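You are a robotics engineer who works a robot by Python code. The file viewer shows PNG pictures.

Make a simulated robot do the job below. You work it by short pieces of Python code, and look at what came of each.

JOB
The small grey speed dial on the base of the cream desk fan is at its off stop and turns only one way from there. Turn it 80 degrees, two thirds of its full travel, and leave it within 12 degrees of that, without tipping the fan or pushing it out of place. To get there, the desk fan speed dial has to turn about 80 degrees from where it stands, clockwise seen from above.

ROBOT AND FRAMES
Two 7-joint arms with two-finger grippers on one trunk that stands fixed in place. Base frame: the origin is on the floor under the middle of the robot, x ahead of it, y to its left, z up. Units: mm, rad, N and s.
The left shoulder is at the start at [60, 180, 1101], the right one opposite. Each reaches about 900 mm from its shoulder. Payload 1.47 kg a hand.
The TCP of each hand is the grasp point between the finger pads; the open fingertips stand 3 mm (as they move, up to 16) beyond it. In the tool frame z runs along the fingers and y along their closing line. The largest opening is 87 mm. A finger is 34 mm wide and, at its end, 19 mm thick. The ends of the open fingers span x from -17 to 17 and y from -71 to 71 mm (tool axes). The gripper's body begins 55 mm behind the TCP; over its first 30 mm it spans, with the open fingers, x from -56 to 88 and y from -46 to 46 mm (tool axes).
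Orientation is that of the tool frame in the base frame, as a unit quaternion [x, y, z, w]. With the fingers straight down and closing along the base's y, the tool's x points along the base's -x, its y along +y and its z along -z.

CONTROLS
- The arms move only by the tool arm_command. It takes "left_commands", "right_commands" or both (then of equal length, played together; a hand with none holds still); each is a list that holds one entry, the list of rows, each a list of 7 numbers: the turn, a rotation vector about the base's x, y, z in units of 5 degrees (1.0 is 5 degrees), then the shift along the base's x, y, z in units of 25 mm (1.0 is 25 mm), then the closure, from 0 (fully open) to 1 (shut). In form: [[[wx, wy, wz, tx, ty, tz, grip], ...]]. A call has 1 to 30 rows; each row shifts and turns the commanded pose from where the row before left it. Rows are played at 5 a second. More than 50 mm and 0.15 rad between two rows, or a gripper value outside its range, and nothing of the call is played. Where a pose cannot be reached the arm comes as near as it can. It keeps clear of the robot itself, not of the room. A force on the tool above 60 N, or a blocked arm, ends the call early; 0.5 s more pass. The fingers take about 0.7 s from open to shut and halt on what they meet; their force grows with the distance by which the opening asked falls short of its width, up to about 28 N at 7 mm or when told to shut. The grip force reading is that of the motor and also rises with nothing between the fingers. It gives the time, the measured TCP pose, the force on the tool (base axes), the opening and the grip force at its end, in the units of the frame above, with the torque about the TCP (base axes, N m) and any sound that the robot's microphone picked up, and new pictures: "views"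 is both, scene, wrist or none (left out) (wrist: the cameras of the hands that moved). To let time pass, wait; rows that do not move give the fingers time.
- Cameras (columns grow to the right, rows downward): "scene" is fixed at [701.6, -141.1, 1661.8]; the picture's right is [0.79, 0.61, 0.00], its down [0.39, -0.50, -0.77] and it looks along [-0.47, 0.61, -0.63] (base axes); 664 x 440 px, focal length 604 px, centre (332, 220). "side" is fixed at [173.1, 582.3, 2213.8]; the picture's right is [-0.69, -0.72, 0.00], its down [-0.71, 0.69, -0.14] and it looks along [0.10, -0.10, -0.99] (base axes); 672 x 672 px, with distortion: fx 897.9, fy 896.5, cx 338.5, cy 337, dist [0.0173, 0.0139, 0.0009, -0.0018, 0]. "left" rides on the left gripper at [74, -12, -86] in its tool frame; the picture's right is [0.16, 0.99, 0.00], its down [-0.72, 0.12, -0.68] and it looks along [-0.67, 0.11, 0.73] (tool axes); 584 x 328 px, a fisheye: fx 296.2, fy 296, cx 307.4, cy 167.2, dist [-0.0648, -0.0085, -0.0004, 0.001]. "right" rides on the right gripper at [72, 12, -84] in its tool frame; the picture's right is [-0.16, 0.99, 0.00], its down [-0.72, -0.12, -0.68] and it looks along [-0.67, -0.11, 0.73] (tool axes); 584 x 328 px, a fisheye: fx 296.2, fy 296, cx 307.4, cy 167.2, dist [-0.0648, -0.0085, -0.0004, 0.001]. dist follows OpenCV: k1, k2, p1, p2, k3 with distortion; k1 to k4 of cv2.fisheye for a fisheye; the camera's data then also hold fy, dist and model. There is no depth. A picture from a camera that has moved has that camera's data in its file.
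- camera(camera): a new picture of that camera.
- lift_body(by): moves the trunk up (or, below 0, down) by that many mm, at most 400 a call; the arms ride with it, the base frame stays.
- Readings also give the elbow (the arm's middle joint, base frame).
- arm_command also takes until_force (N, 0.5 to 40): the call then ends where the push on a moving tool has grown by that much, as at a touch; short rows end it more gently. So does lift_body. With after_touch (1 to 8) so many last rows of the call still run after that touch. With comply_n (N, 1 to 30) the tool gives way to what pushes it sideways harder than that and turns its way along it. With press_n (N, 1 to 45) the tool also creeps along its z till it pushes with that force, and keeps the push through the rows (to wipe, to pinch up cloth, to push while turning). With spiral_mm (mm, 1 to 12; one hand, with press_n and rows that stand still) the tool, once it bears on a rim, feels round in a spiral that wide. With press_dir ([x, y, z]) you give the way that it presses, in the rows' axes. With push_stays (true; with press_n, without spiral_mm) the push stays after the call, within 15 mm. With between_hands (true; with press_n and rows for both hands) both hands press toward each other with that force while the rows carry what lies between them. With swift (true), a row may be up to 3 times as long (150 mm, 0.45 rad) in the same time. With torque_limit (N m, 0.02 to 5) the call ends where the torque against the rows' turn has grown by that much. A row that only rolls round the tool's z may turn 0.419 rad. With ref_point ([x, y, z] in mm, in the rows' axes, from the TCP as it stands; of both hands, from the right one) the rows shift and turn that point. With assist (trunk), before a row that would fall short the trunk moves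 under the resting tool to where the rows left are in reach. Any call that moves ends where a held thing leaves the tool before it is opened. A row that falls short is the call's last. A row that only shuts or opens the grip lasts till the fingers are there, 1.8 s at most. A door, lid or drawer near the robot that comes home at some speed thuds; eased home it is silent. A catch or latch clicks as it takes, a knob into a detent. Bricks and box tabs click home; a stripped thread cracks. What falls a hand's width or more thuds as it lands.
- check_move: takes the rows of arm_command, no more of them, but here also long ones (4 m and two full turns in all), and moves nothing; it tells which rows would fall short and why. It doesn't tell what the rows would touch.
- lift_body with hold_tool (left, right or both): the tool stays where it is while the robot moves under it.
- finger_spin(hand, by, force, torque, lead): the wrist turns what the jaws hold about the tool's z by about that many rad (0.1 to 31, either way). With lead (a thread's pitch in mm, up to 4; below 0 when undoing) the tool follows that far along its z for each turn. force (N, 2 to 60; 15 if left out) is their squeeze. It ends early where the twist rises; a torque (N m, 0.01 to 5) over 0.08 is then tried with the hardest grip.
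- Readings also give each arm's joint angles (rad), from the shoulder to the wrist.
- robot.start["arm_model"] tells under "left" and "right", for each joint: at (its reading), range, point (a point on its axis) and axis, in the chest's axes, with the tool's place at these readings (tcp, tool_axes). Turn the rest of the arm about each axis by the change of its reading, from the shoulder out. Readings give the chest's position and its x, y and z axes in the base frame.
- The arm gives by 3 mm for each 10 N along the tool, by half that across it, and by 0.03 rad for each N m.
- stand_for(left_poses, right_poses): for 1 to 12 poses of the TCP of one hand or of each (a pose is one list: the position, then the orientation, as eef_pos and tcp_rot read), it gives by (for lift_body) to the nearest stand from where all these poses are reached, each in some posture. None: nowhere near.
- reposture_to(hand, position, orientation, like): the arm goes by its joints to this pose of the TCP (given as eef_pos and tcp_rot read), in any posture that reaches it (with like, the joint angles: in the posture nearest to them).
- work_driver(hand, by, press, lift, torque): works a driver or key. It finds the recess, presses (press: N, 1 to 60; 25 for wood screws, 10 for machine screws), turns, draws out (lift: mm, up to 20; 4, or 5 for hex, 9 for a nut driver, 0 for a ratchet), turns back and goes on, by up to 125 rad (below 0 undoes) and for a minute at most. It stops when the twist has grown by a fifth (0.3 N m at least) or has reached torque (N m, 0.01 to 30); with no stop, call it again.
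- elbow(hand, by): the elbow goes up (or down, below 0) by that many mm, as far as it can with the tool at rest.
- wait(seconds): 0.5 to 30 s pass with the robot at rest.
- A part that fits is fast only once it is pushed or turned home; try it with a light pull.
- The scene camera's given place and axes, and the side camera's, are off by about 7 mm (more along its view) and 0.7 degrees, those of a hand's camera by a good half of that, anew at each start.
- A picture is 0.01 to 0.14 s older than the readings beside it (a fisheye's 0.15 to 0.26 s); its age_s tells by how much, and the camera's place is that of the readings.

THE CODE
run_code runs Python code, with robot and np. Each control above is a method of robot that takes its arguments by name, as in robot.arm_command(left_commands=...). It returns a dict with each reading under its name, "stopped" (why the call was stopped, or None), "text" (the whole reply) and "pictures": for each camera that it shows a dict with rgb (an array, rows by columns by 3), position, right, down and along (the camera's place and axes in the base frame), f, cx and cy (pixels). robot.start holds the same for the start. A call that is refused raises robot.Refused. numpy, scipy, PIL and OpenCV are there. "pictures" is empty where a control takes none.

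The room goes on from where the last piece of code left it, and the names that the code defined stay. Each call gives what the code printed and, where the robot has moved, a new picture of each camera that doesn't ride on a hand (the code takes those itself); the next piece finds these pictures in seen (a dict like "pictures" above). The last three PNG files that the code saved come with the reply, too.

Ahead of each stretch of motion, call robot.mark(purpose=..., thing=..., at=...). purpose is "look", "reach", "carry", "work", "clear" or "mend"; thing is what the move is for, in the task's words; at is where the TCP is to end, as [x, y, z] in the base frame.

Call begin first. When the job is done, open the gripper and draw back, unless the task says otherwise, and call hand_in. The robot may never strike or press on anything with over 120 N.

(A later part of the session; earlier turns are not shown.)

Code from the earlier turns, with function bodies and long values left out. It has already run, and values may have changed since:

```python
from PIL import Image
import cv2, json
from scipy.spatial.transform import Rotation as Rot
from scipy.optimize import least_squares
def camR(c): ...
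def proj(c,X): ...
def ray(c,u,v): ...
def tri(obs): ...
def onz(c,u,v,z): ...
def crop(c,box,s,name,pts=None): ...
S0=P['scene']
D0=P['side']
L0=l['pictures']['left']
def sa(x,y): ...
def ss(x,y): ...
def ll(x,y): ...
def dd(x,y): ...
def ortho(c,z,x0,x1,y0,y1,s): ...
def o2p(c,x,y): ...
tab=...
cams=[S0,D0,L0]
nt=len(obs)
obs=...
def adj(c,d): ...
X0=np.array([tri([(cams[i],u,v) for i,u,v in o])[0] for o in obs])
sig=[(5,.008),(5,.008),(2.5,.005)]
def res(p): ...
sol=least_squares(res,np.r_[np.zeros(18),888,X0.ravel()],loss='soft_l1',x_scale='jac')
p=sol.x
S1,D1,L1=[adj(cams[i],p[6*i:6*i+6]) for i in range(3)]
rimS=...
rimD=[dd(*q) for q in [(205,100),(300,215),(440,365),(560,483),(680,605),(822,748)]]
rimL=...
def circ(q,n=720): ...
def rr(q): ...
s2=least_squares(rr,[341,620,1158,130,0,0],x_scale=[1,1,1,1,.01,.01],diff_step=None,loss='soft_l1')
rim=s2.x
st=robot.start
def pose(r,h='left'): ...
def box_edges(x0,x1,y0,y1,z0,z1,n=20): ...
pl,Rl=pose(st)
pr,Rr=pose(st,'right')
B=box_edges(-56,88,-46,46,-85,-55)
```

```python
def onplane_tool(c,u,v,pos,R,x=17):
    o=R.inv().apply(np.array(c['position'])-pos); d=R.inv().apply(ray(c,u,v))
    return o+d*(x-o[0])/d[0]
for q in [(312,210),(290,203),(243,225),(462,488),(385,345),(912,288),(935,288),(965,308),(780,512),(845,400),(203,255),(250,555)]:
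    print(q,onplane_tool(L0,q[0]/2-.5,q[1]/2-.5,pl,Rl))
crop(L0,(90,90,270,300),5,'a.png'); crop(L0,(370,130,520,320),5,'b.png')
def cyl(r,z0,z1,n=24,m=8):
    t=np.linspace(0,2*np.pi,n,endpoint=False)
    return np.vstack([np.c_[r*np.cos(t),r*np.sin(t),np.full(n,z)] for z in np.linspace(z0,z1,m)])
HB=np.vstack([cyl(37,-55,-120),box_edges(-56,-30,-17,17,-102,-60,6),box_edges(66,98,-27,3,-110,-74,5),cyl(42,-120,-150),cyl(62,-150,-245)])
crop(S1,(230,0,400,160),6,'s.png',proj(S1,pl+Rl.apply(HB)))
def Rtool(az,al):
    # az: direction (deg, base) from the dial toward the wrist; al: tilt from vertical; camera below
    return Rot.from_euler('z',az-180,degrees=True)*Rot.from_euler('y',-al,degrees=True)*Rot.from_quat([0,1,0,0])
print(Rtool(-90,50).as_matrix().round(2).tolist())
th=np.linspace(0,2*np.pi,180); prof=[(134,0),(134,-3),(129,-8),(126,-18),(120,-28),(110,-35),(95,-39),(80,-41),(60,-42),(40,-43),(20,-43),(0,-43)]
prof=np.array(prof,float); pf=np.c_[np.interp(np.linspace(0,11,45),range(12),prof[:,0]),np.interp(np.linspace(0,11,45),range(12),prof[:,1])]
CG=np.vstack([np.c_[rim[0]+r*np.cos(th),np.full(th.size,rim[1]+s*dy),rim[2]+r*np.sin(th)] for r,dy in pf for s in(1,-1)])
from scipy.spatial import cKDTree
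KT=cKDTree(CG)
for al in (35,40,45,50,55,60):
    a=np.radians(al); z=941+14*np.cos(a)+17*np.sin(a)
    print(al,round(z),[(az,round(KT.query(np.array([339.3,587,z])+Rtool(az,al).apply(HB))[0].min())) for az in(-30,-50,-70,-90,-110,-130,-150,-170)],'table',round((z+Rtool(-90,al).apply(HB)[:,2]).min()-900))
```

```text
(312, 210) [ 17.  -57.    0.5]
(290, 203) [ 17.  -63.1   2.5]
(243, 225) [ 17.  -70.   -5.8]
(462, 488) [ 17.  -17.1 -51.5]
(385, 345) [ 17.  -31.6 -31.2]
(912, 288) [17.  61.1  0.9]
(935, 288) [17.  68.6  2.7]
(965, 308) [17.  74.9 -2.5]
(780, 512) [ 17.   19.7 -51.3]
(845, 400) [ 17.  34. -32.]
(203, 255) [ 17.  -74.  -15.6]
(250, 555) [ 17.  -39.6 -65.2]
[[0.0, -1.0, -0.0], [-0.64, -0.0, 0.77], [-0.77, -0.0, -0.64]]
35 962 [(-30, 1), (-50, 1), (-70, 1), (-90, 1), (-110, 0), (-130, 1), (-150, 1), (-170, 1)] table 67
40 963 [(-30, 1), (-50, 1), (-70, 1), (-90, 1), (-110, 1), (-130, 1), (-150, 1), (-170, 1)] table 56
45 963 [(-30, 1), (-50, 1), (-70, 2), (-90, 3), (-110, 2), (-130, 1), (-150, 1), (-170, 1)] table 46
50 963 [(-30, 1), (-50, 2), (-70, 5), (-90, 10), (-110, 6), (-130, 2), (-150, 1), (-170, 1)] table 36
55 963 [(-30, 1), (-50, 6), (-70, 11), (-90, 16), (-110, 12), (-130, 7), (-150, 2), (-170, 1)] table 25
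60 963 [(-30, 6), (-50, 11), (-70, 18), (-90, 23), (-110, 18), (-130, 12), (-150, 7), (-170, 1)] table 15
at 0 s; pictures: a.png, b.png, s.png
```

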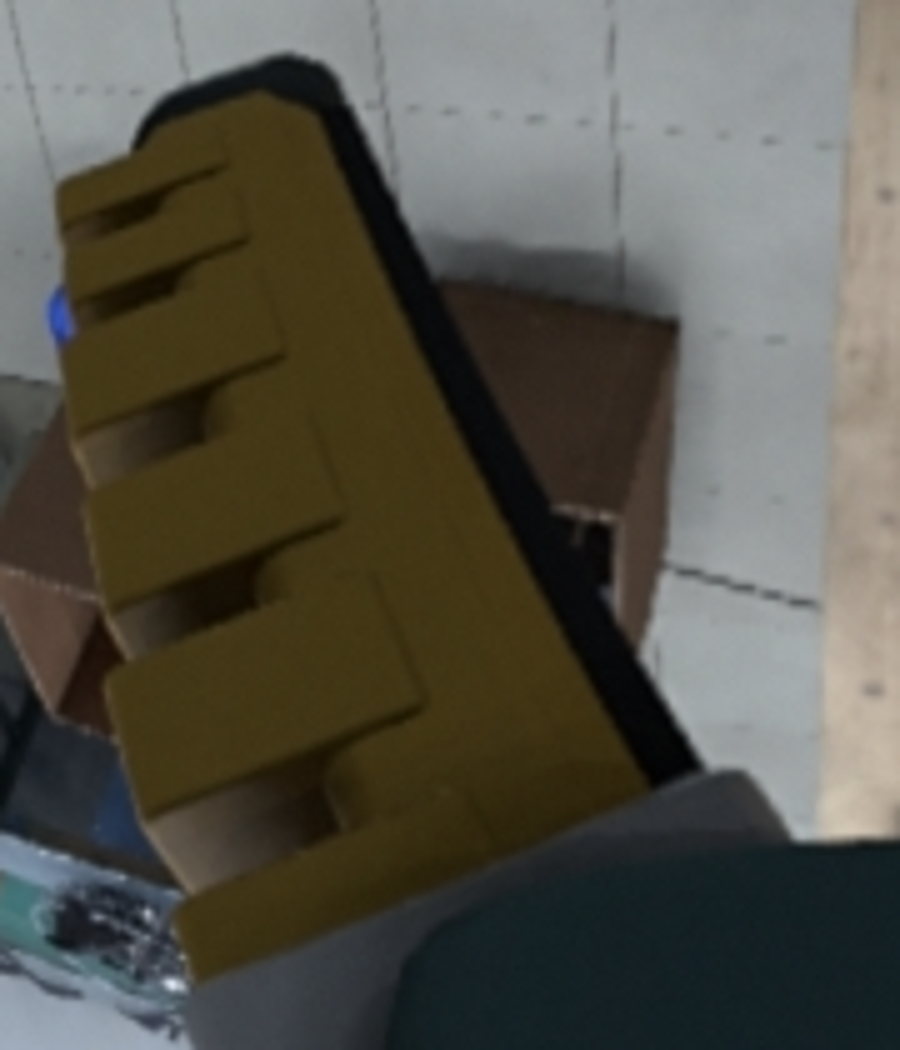

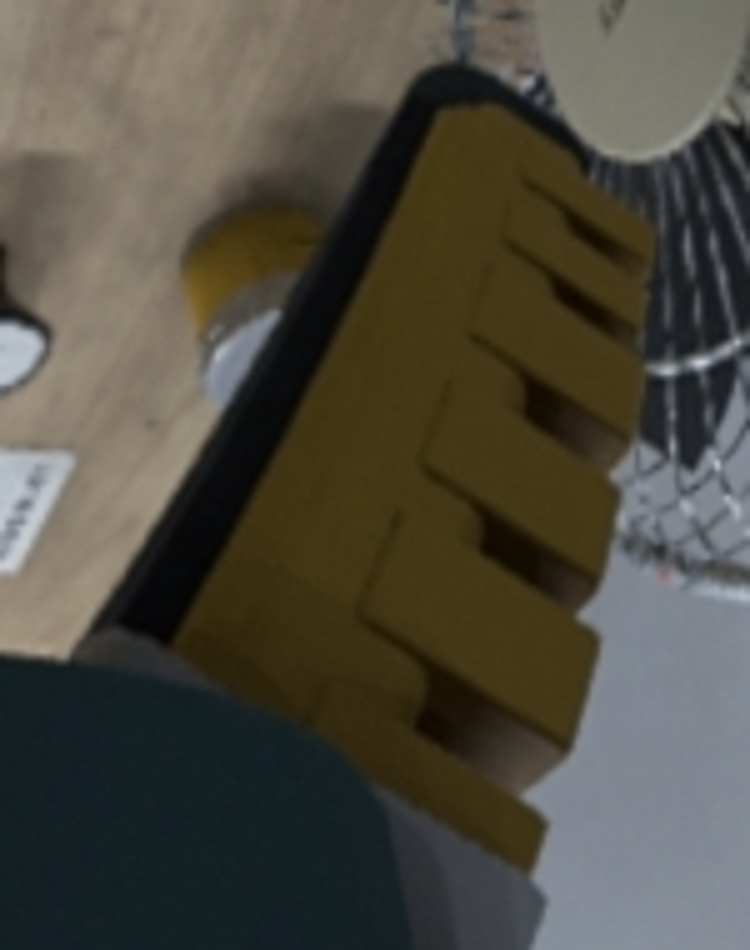

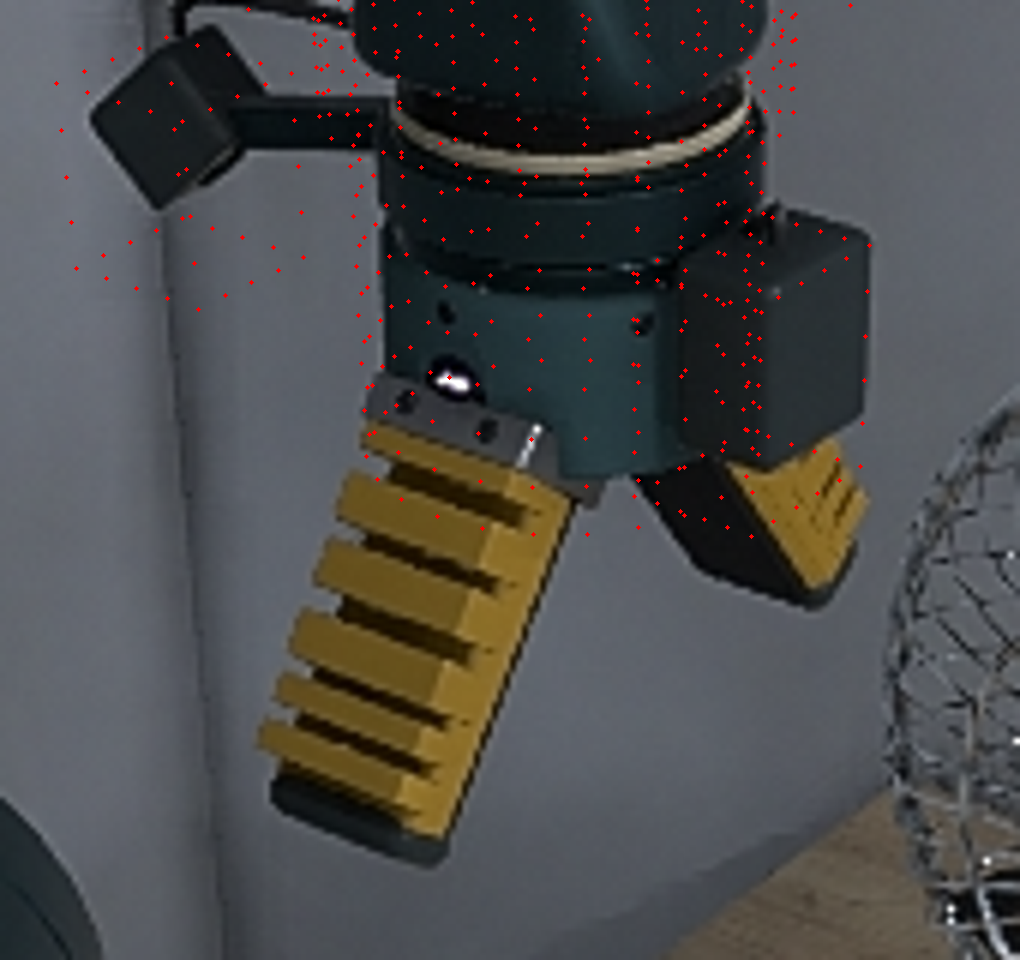

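```python
def ring(cx,cy,z,r,n=40):
    t=np.linspace(0,2*np.pi,n,endpoint=False); return np.c_[cx+r*np.cos(t),cy+r*np.sin(t),np.full(n,z)]
def knob(cx,cy,z0,ang=90,r=15.5,h=15,hf=26,rp=36):
    F=box_edges(-14.5,14.5,-3.2,3.2,h,hf,8); F=Rot.from_euler('z',ang,degrees=True).apply(F)+[cx,cy,z0]
    return np.vstack([ring(cx,cy,z0,r),ring(cx,cy,z0+h,r),ring(cx,cy,z0,rp,60),F])
K=knob(339.3,587,937.7,91)
crop(S1,(400,225,456,281),16,'s.png',proj(S1,K)); crop(L1,(410,24,466,80),16,'l.png',proj(L1,K))
AL=58
def rows_from(p0,R0,poses,grips):
    rows=[];p,R=np.array(p0,float),R0
    for (q,Q),g in zip(poses,grips):
        rows.append([float(v) for v in np.r_[(Q*R.inv()).as_rotvec()/np.radians(5),(q-p)/25,g]]); p,R=q,Q
    return rows
def ease(n):
    t=np.linspace(0,1,n+1)[1:]; return 0.65*(3*t**2-2*t**3)+0.35*t
Rg=Rtool(-50,AL); ax=Rg.apply([0,0,1]); Pg=np.array([339.3,587,963.7])
Ppre=Pg-75*ax
n=26; s=ease(n)
c1=pl+[20,10,-90]; c2=Ppre-90*ax
path=[(1-u)**3*pl+3*u*(1-u)**2*c1+3*u*u*(1-u)*c2+u**3*Ppre for u in s]
rv=(Rg*Rl.inv()).as_rotvec(); print('turn',np.degrees(np.linalg.norm(rv)),Ppre)
poses=[(q,Rot.from_rotvec(rv*u)*Rl) for q,u in zip(path,s)]
grips=list(np.clip((s-0.2)/0.6,0,1)*0.4)
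rows1=rows_from(pl,Rl,poses,grips); A=np.array(rows1)
print('max step',np.linalg.norm(A[:,:3],axis=1).max()*np.radians(5),np.linalg.norm(A[:,3:6],axis=1).max()*25)
FG=np.vstack([box_edges(-17,17,-71,71,-55,16,8)])
print([round(KT.query(q+Q.apply(np.vstack([HB,FG])))[0].min()) for q,Q in poses])
print(robot.check_move(left_commands=[rows1])['text'])
seq=poses[1::2]+[(Pg-37*ax,Rg),(Pg,Rg)]+[(Pg,Rtool(a,AL)) for a in np.linspace(-58,-134,10)]+[(Pg-80*Rtool(-134,AL).apply([0,0,1]),Rtool(-134,AL))]
print(robot.check_move(left_commands=[rows_from(pl,Rl,seq,[.4]*len(seq))])['text'])
```

```text
turn 136.56019750341423 [ 380.2  538.3 1003.4]
max step 0.1212867197220803 22.432818387030455
[152, 150, 147, 143, 138, 133, 128, 122, 117, 111, 105, 99, 94, 89, 85, 82, 78, 71, 63, 58, 54, 51, 49, 47, 46, 43]
every row is in reach
left hand would fall short: row 26 (row 26: joint 4 at its end (1 is at the shoulder); short by 3.0 mm and 0.0 rad; the last pose is in reach with the trunk moved by -50.0 mm; with assist the robot looks for a place from which the rows are in reach)
at 0 s; pictures: scene, side, s.png, l.png
```

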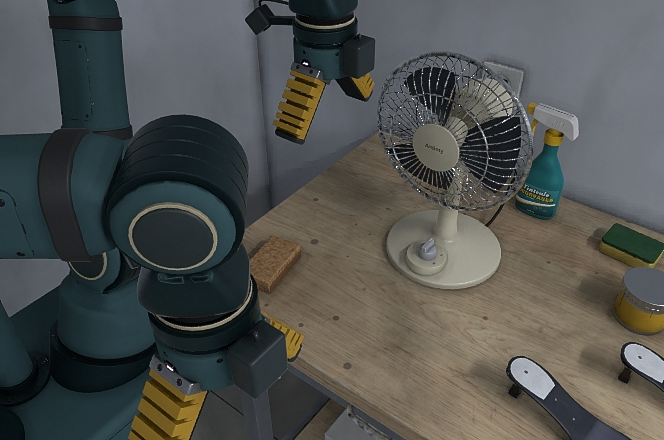

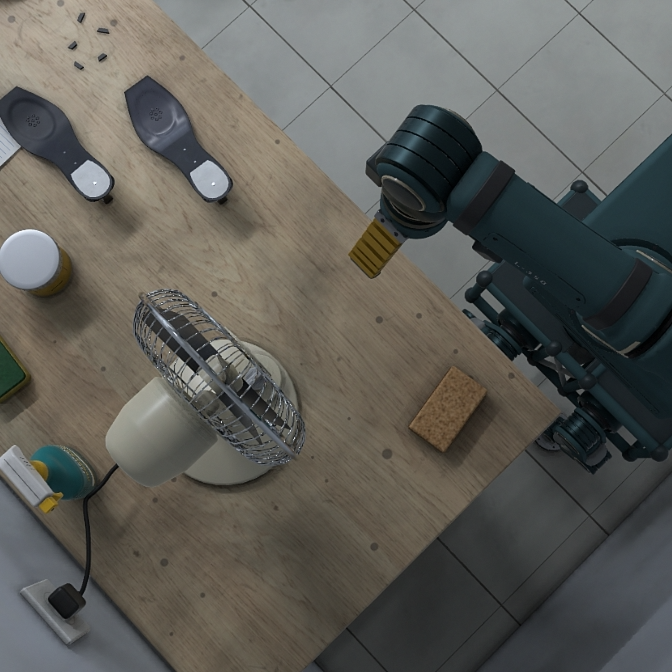

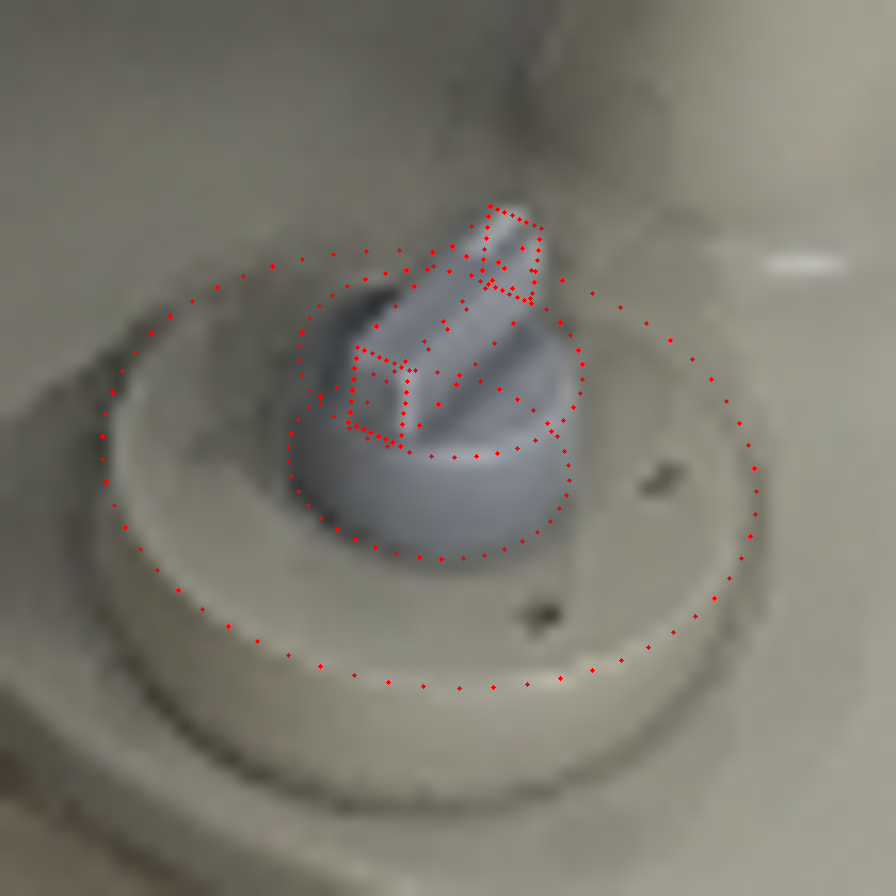

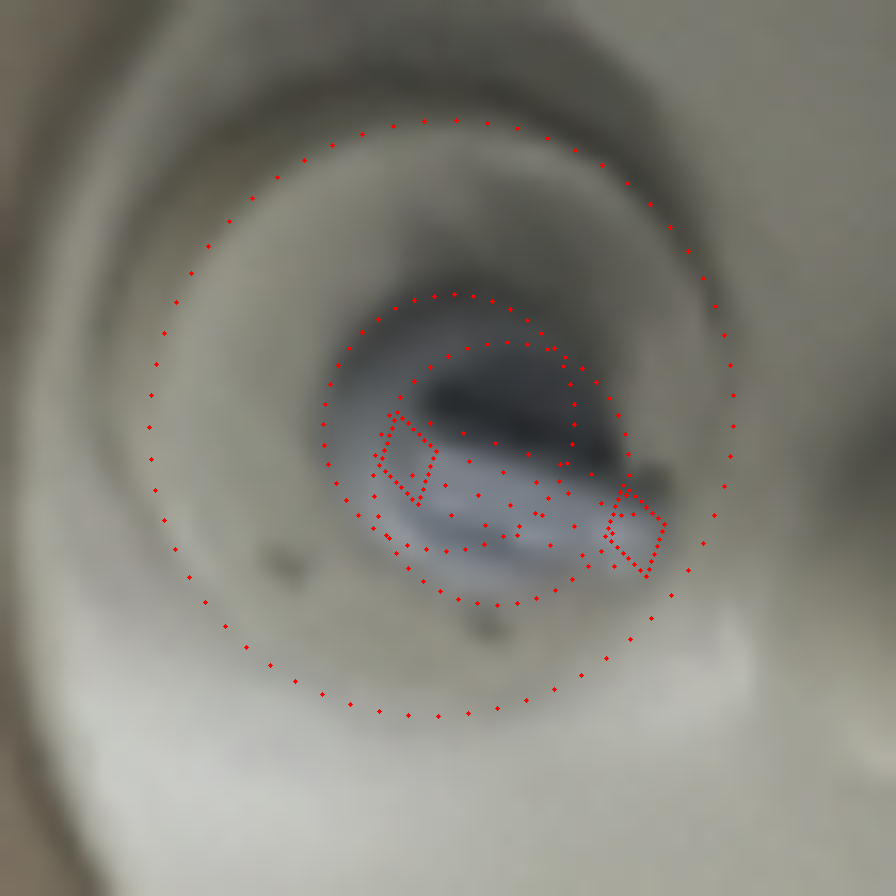

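```python
robot.mark(purpose='reach',thing='the speed dial of the desk fan',at=[float(v) for v in Ppre])
r1=robot.arm_command(left_commands=[rows1],views='none')
print(r1['text'])
w=robot.camera(camera='left'); W1=w['pictures']['left']
print({a:b for a,b in W1.items() if a!='rgb'})
crop(W1,(0,0,584,328),2,'w.png',proj(W1,K))
Image.fromarray(W1['rgb']).resize((1168,656),Image.BICUBIC).save('w0.png')
```

```text
t: 5.6
left_eef_pos: [380.4, 539.8, 1003.7]
left_tcp_rot: [0.792, -0.37, -0.439, -0.208]
left_force: [0.9, 0.1, -0.8]
left_torque: [0.02, 0.0, -0.02]
left_width: 54.0
left_grasp_force: 3.4
left_joint angles: [0.546, 0.525, 0.091, 1.838, -1.318, 1.497, 2.606]
left_elbow: [247.1, 383.7, 1343.0]
right_eef_pos: [464.4, 18.9, 1267.6]
right_tcp_rot: [0.001, 1.0, 0.0, 0.0]
right_force: [-0.8, 0.0, 0.1]
right_torque: [-0.02, -0.02, 0.03]
right_width: 86.7
right_grasp_force: 0.0
right_joint angles: [-0.59, 0.398, 0.089, 1.44, -0.305, 1.532, 0.723]
right_elbow: [200.9, -196.3, 1436.8]
left joints allow a turn about the tool's z of: [5.585, -0.349]
trunk travel left (down, up): [-100.0, 130.0]
chest position: [29.4, 0.2, 1100.2]
chest axes: [[1.0, 0.0, 0.0], [0.0, 1.0, 0.0001], [0.0, -0.0001, 1.0]]
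{'position': array([461.8, 462.4, 985.5]), 'right': array([-0.7, -0.7, -0.1]), 'down': array([ 0. , -0.2,  1. ]), 'along': array([-0.7,  0.7,  0.2]), 'f': 296.2, 'cx': 307.4, 'cy': 167.2, 'fy': 296.0, 'dist': array([-0.1, -0. , -0. ,  0. ]), 'model': 'fisheye', 'age_s': 0.206}
at 6 s; pictures: scene, side, w.png, w0.png
```

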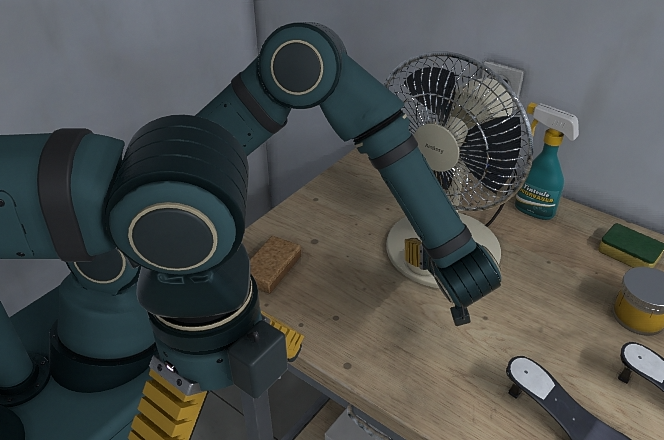

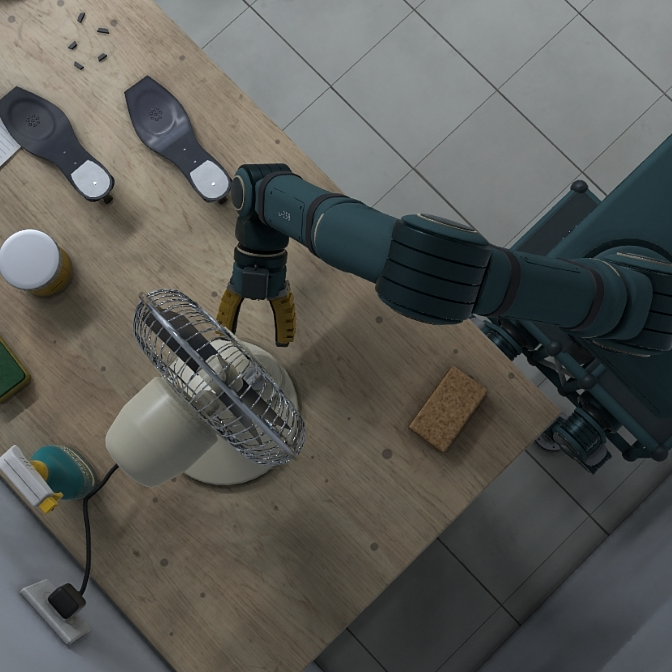

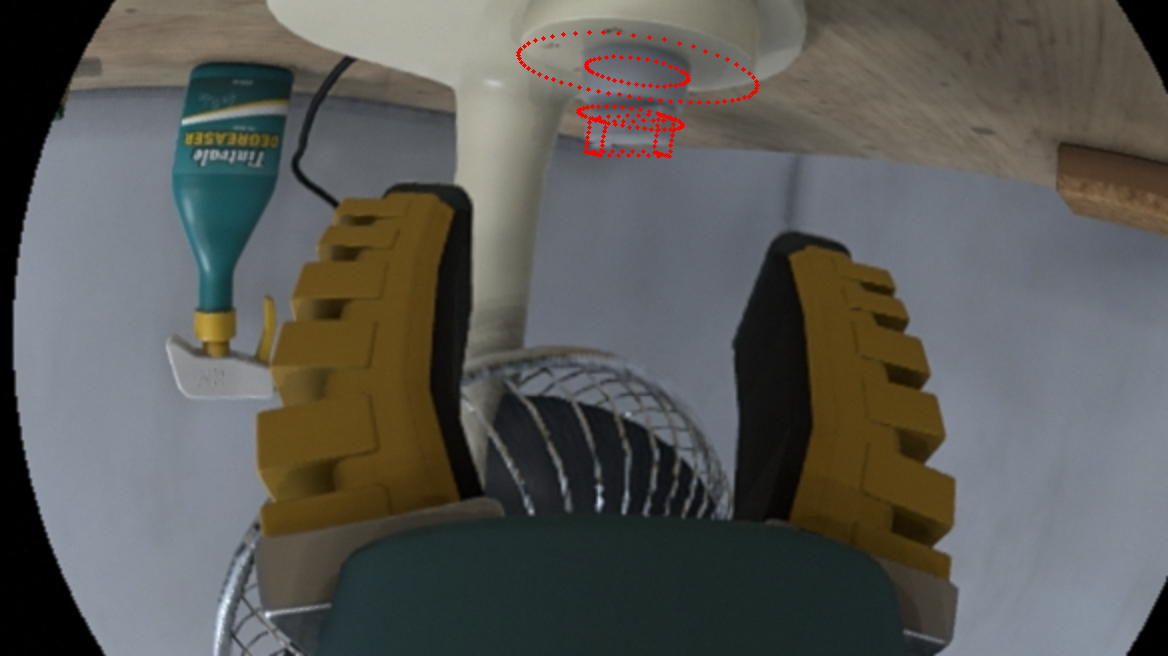

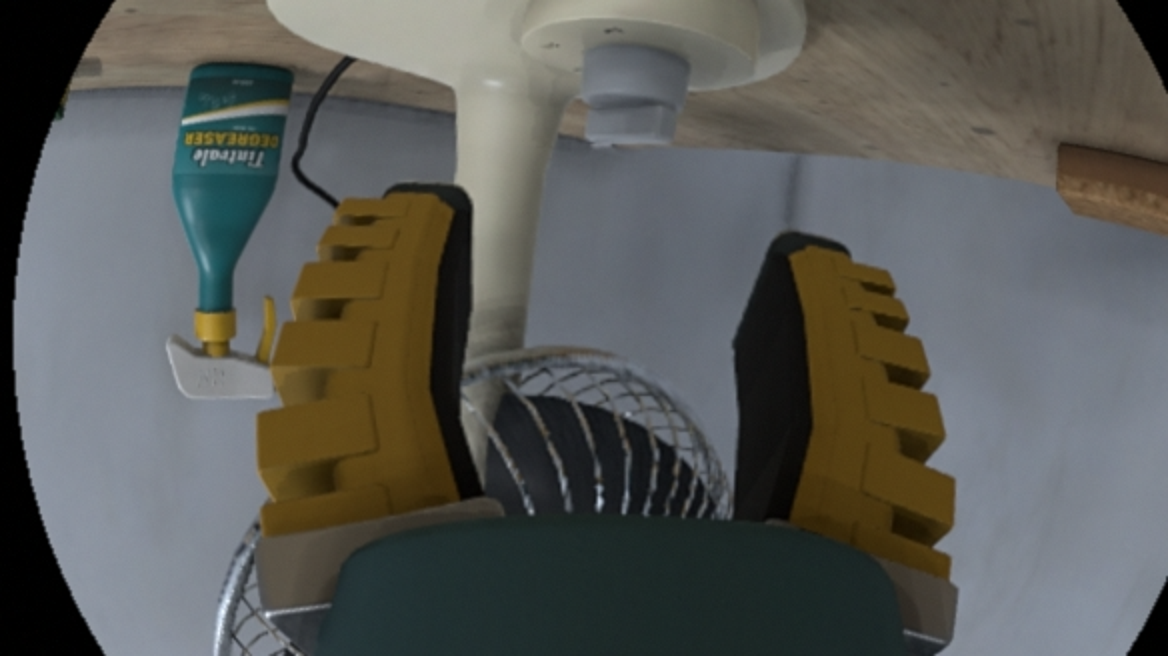

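```python
crop(W1,(250,0,390,90),8,'a.png')
crop(W1,(170,80,450,270),4,'b.png')
crop(seen['side'],(190,240,330,400),7,'c.png')
D2=dict(D1); D2['rgb']=seen['side']['rgb']
```

```text
at 6 s; pictures: a.png, b.png, c.png
```

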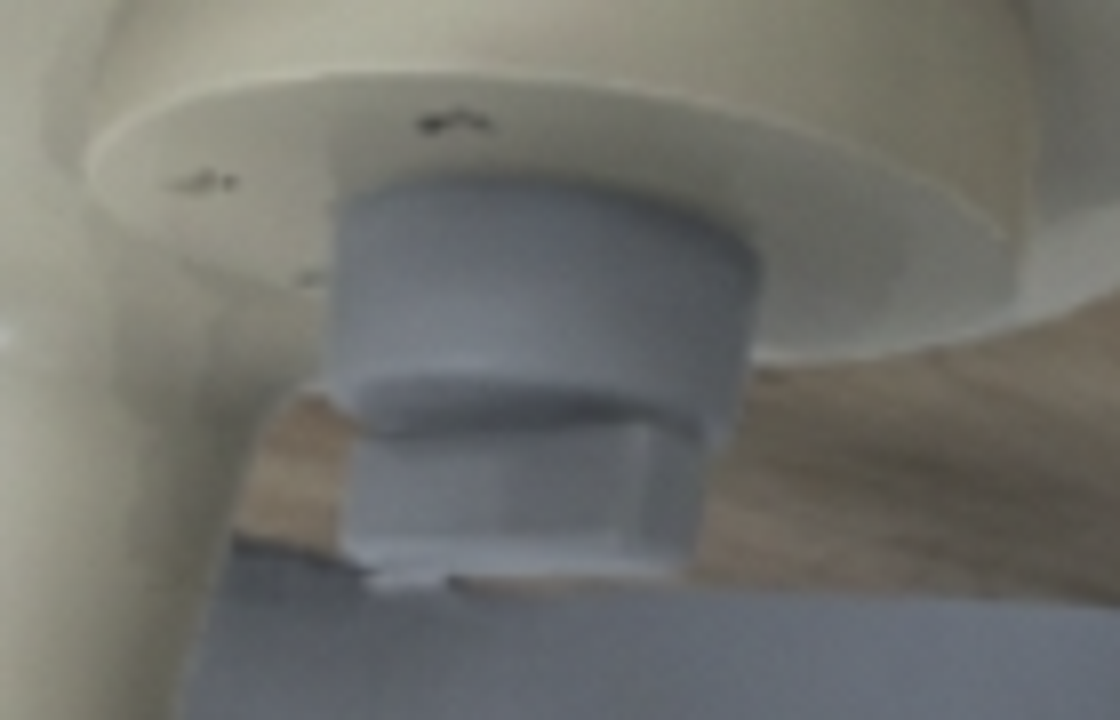

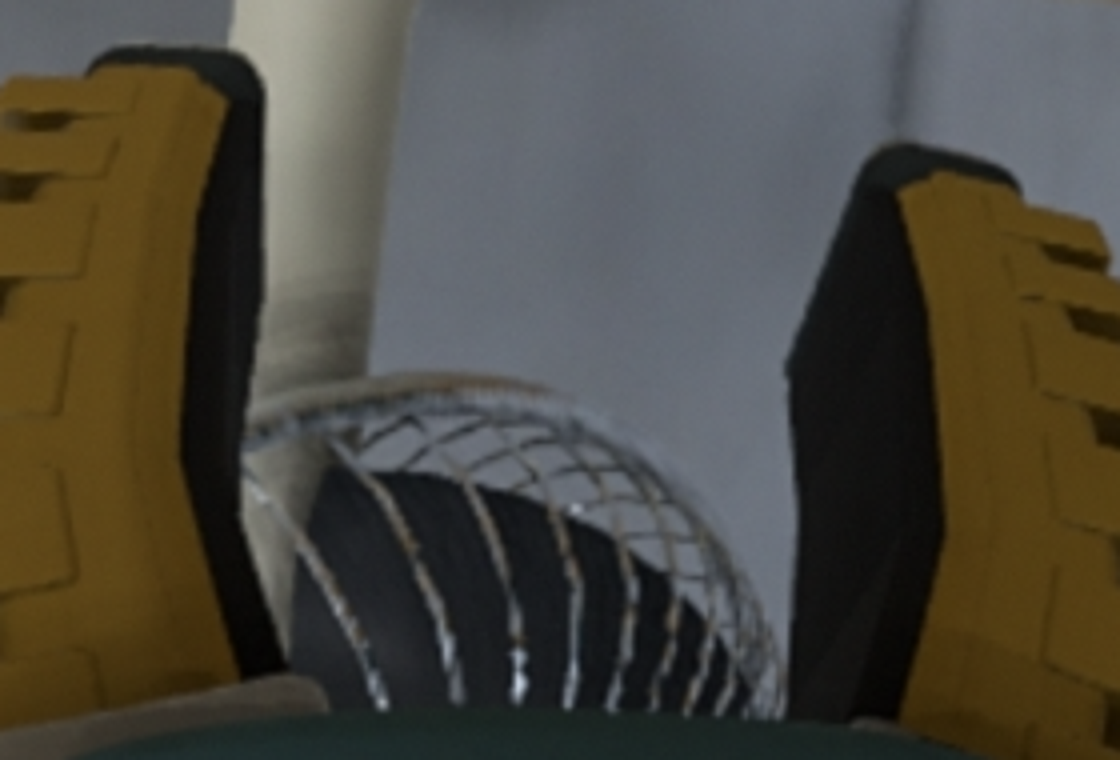

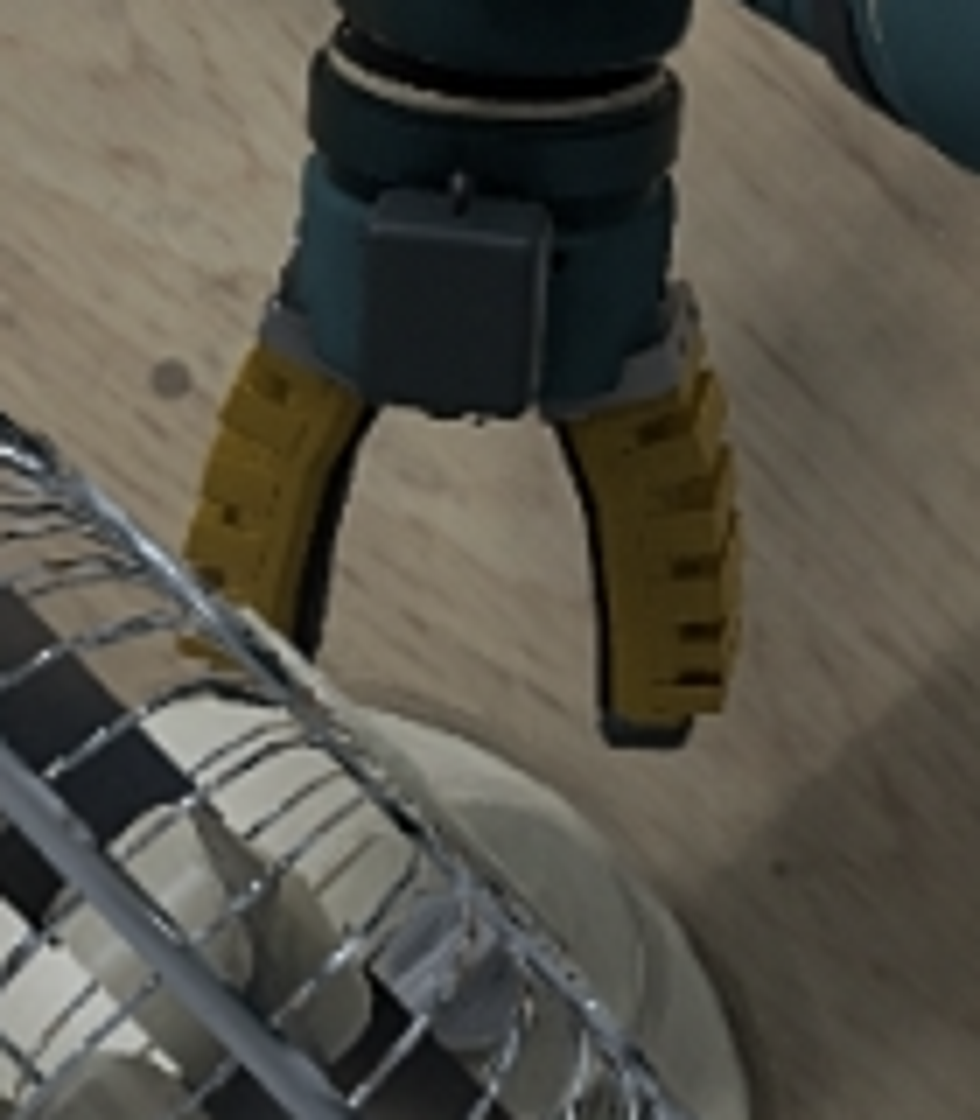

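```python
def wa(x,y): return (250+x/8-.5,y/8-.5)
def wb(x,y): return (170+x/4-.5,80+y/4-.5)
def la(x,y): return (90+x/5-.5,90+y/5-.5)
def lb(x,y): return (370+x/5-.5,130+y/5-.5)
def dc(x,y): return (190+x/7-.5,240+y/7-.5)
# mount in the tool frame, from the start readings
Mp=Rl.inv().apply(np.array(L0['position'])-pl); MR=Rl.inv().as_matrix()@camR(L0).T
def toolpose(c):
    R=Rot.from_matrix(camR(c).T@np.linalg.inv(MR)); return np.array(c['position'])-R.apply(Mp),R
def adjh(c,d):
    p_,R=toolpose(c); return adj(c,np.r_[R.apply(d[:3]),R.apply(d[3:])])
print(toolpose(W1)[0],r1['left_eef_pos'])
pairs=[(2,la(262,92),lb(490,102)),(2,la(318,117),lb(438,113)),(2,la(422,705),lb(360,607)),(2,la(340,518),lb(422,462)),(2,la(285,353),lb(472,337)),(2,la(247,238),lb(505,240)),
       (3,wb(229,101),wb(897,193)),(3,wb(196,70),wb(932,175)),(3,wb(180,455),wb(944,530))]
obs2=[list(o) for o in obs]
obs2[nt].append((3,)+wa(205,182)); obs2[nt+1].append((3,)+wa(452,122))
cams4=[S0,D0,L0,W1]
TP={2:toolpose(L0),3:toolpose(W1)}
F0=np.array([onplane_tool(cams4[i],*b,*TP[i]) for i,a,b in pairs])
Xn=sol.x[19:].reshape(-1,3)
def mk(p): return [adj(S0,p[0:6]),adj(D0,p[6:12]),adjh(L0,p[12:18]),adjh(W1,p[12:18])]
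def res2(p):
    cs=mk(p); zt=p[18]; X=p[19:19+Xn.size].reshape(-1,3); F=p[19+Xn.size:].reshape(-1,3); r=[]
    for i in range(3): r+=list(p[6*i:6*i+3]/sig[i][0])+list(p[6*i+3:6*i+6]/sig[i][1])
    for j,o in enumerate(obs2):
        for i,u,v in o: r+=list((proj(cs[i],X[j])[0]-[u,v])/(.4 if i<3 else .8))
        if j<nt: r.append((X[j,2]-zt)/.2)
    for (i,a,b),f in zip(pairs,F):
        P_,R_=TP[i]
        r+=list((proj(cs[i],P_+R_.apply(f*[1,-1,1]))[0]-a)/1.)+list((proj(cs[i],P_+R_.apply(f))[0]-b)/1.)+[(f[0]-16.5)/1.5]
    return np.array(r)
sol2=least_squares(res2,np.r_[np.zeros(18),899,Xn.ravel(),F0.ravel()],loss='soft_l1',x_scale='jac'); p=sol2.x
print('cost',sol2.cost,'table',p[18])
for i in range(3): print(p[6*i:6*i+3],np.degrees(p[6*i+3:6*i+6]).round(2).tolist())
print(p[19:19+Xn.size].reshape(-1,3)[nt:]); print(p[19+Xn.size:].reshape(-1,3))
S2,D2,L2,W2=mk(p); mount=p[12:18]; D2['rgb']=seen['side']['rgb']
Xk=p[19:19+Xn.size].reshape(-1,3)[nt:nt+4]; c0=(Xk[2]+Xk[3])/2
K=knob(c0[0],c0[1],Xk[:2,2].mean(),90)
crop(W2,(250,0,390,90),8,'a.png',proj(W2,K))
P_,R_=TP[3]
crop(D2,(190,240,330,400),7,'c.png',np.vstack([proj(D2,P_+R_.apply(box_edges(-17,17,-27,27,0,14,8))),proj(D2,P_+R_.apply(box_edges(-56,-30,-17,17,-102,-60,8))),proj(D2,K[40:80])]))
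print([onplane_tool(W2,*wb(*q),P_,R_,17) for q in [(263,90),(245,55),(150,46),(90,68),(856,185),(895,145),(1015,180)]])
```

```text
[ 383.8  541.7 1002.7] [380.4, 539.8, 1003.7]
cost 7.337356978494915 table 901.2133261905517
[-3.4  0.3  1. ] [-0.07, 0.45, -0.25]
[-0.2 -0.   1.8] [0.15, -0.04, 0.16]
[-3.6 -1.6 -0.4] [-0.12, -0.35, -0.05]
[[ 364.4  599.7  939.5]
 [ 364.8  573.7  939. ]
 [ 342.8  572.4  964.2]
 [ 342.1  600.8  965.7]
 [ 589.9  438.8  957.8]
 [ 709.4  562.   957.6]
 [ 669.3  430.4  926.1]
 [ 342.2  572.1 1168. ]]
[[ 16.9  59.5  -8.8]
 [ 16.2  54.1 -10.4]
 [ 16.6  31.2 -53.1]
 [ 16.5  38.6 -43.6]
 [ 17.3  45.7 -34. ]
 [ 17.6  52.4 -25.2]
 [ 15.8  29.6  -1.4]
 [ 16.8  33.4   1.3]
 [ 14.9  24.6 -39.7]]
[array([ 17. , -26.8,  -1. ]), array([ 17. , -29.6,   4.7]), array([ 17. , -38.7,   4.9]), array([ 17. , -43. ,   0.3]), array([17. , 24.5, -3.4]), array([17. , 30.4,  4.7]), array([17. , 42.8,  2.7])]
at 6 s; pictures: a.png, c.png
```

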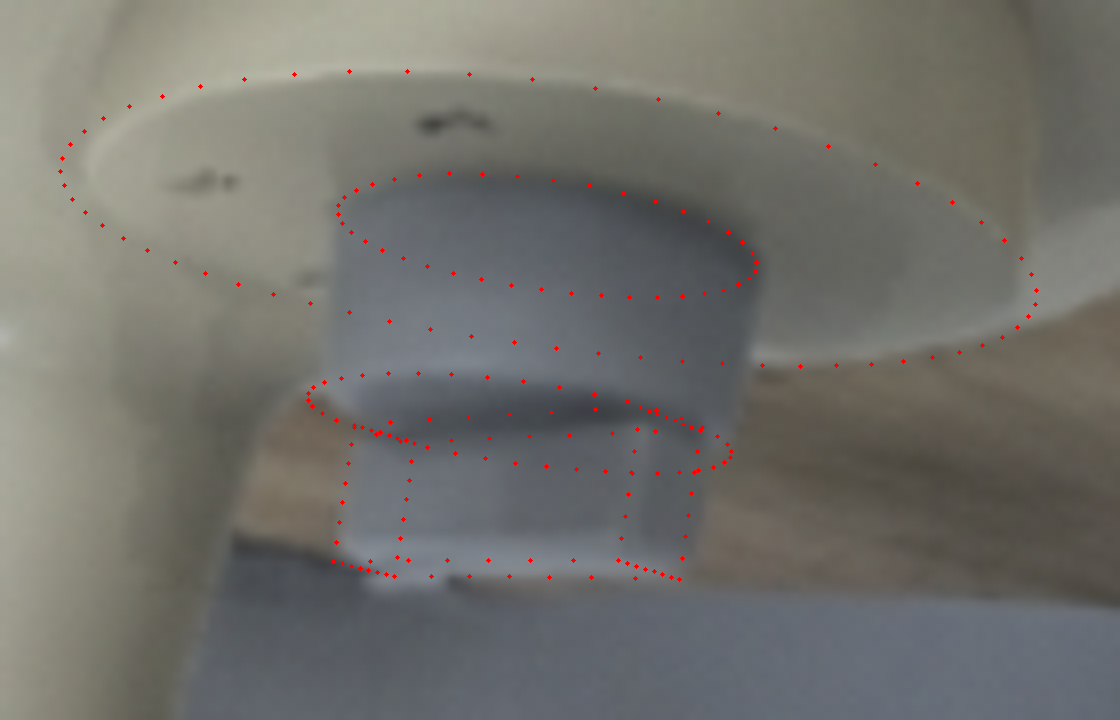

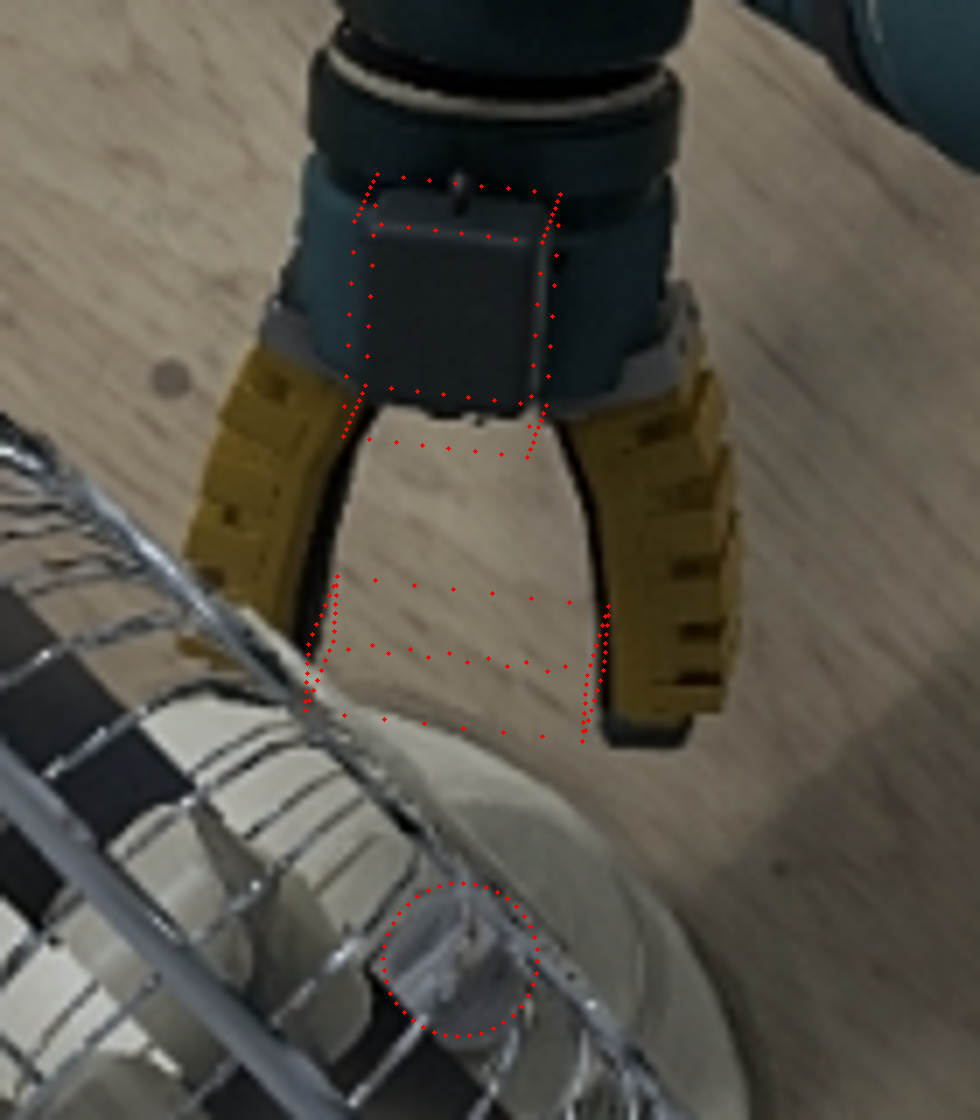

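```python
print(w.keys())
p1,R1=pose(r1)
print('mount start',Mp,'mount now',R1.inv().apply(np.array(W1['position'])-p1))
print('cmd',Ppre,'rot err read',np.degrees((R1*Rg.inv()).as_rotvec()),'cam',np.degrees((TP[3][1]*Rg.inv()).as_rotvec()))
am=st['arm_model']['left']
def fk(r):
    q=np.array(r['left_joint angles']); P=np.array(am['tcp'],float); R=Rot.from_matrix(np.array(am['tool_axes']).T)
    for i in range(6,-1,-1):
        a=np.array(am['axis'][i]); Q=Rot.from_rotvec(a/np.linalg.norm(a)*(q[i]-am['at'][i])); o=np.array(am['point'][i])
        P=o+Q.apply(P-o); R=Q*R
    C=np.array(r['chest axes']).T
    return np.array(r['chest position'])+C@P, Rot.from_matrix(C)*R
print('fk start',fk(st)[0],'read',pl,'nominal-mount',np.array(L0['position'])-Rl.apply([74,-12,-86]))
print('fk now',fk(r1)[0],'read',p1,'nominal-mount',np.array(W1['position'])-TP[3][1].apply([74,-12,-86]))
w2=robot.camera(camera='left')['pictures']['left']; print(w2['position'],W1['position'])
```

```text
dict_keys(['stopped', 'text', 'taken', 'pictures'])
mount start [ 73.1  -8.9 -85.1] mount now [ 74.4 -13.  -85.1]
cmd [ 380.2  538.3 1003.4] rot err read [ 0.3 -0.1 -0.2] cam [ 0.2 -0.  -0.1]
fk start [ 299.8  355.5 1304. ] read [ 299.9  353.4 1304.8] nominal-mount [ 300.8  356.5 1303.9]
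fk now [ 379.7  539.8 1002.7] read [ 380.4  539.8 1003.7] nominal-mount [ 380.7  540.7 1003. ]
[461.8 462.4 985.5] [461.8 462.4 985.5]
at 6 s; pictures: none, as the robot has not moved
```

```python
print(R1.inv().apply(np.array(W1['position'])-fk(r1)[0]),Rl.inv().apply(np.array(L0['position'])-fk(st)[0]))
Mp=np.array([73.6,-11.6,-85.8])
TP={2:toolpose(L0),3:toolpose(W1)}
sol2=least_squares(res2,sol2.x,loss='soft_l1',x_scale='jac'); p=sol2.x
print('cost',sol2.cost,'table',p[18])
for i in range(3): print(p[6*i:6*i+3],np.degrees(p[6*i+3:6*i+6]).round(2).tolist())
print(p[19:19+Xn.size].reshape(-1,3)[nt:])
S2,D2,L2,W2=mk(p); mount=p[12:18]; D2['rgb']=seen['side']['rgb']
Xk=p[19:19+Xn.size].reshape(-1,3)[nt:nt+4]; c0=(Xk[2]+Xk[3])/2
print('dial',c0,'podium',Xk[:2,2].mean(),'tcp',TP[3][0])
K=knob(c0[0],c0[1],Xk[:2,2].mean(),90)
crop(W2,(250,0,390,90),8,'a.png',proj(W2,K))
P_,R_=TP[3]
crop(D2,(190,240,330,400),7,'c.png',np.vstack([proj(D2,P_+R_.apply(box_edges(-17,17,-27,27,0,6,8))),proj(D2,P_+R_.apply(box_edges(-56,-30,-17,17,-102,-60,8))),proj(D2,K[40:80])]))
print([onplane_tool(W2,*wb(*q),P_,R_,17) for q in [(263,90),(245,55),(150,46),(90,68),(856,185),(895,145),(1015,180)]])
sh=np.r_[c0[:2],Xk[:2,2].mean()]-[339.3,587,937.7]; print('shift',sh)
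CG2=CG+sh; KT=cKDTree(CG2)
crop(W2,(0,0,584,328),2,'w.png',proj(W2,np.vstack([CG2[:180],CG2[2*180*12:2*180*12+180],CG2[2*180*20:2*180*20+180]])))
```

```text
[ 73.8 -13.5 -86. ] [ 73.  -11.  -85.9]
cost 7.1663847557123574 table 895.8772880673586
[-5.6 -0.7 -0.8] [-0.09, 0.48, -0.27]
[-1.6  0.6  2.9] [0.21, 0.09, 0.12]
[-1.   0.6  2.3] [0.0, -0.15, -0.0]
[[ 360.8  601.5  934.4]
 [ 361.1  575.3  934. ]
 [ 339.2  574.1  959.5]
 [ 338.5  602.6  961. ]
 [ 587.1  440.1  952.5]
 [ 707.2  563.7  952.4]
 [ 666.8  431.6  920.7]
 [ 339.   573.5 1164.5]]
dial [338.8 588.4 960.2] podium 934.1932758247004 tcp [ 381.2  540.7 1002.8]
[array([ 17. , -28.5,   6.7]), array([ 17. , -31.6,  12.7]), array([ 17. , -41.2,  13. ]), array([ 17. , -45.8,   8. ]), array([17. , 26.1,  4.2]), array([17. , 32.3, 12.9]), array([17. , 45.5, 10.6])]
shift [-0.5  1.4 -3.5]
at 6 s; pictures: a.png, c.png, w.png
```

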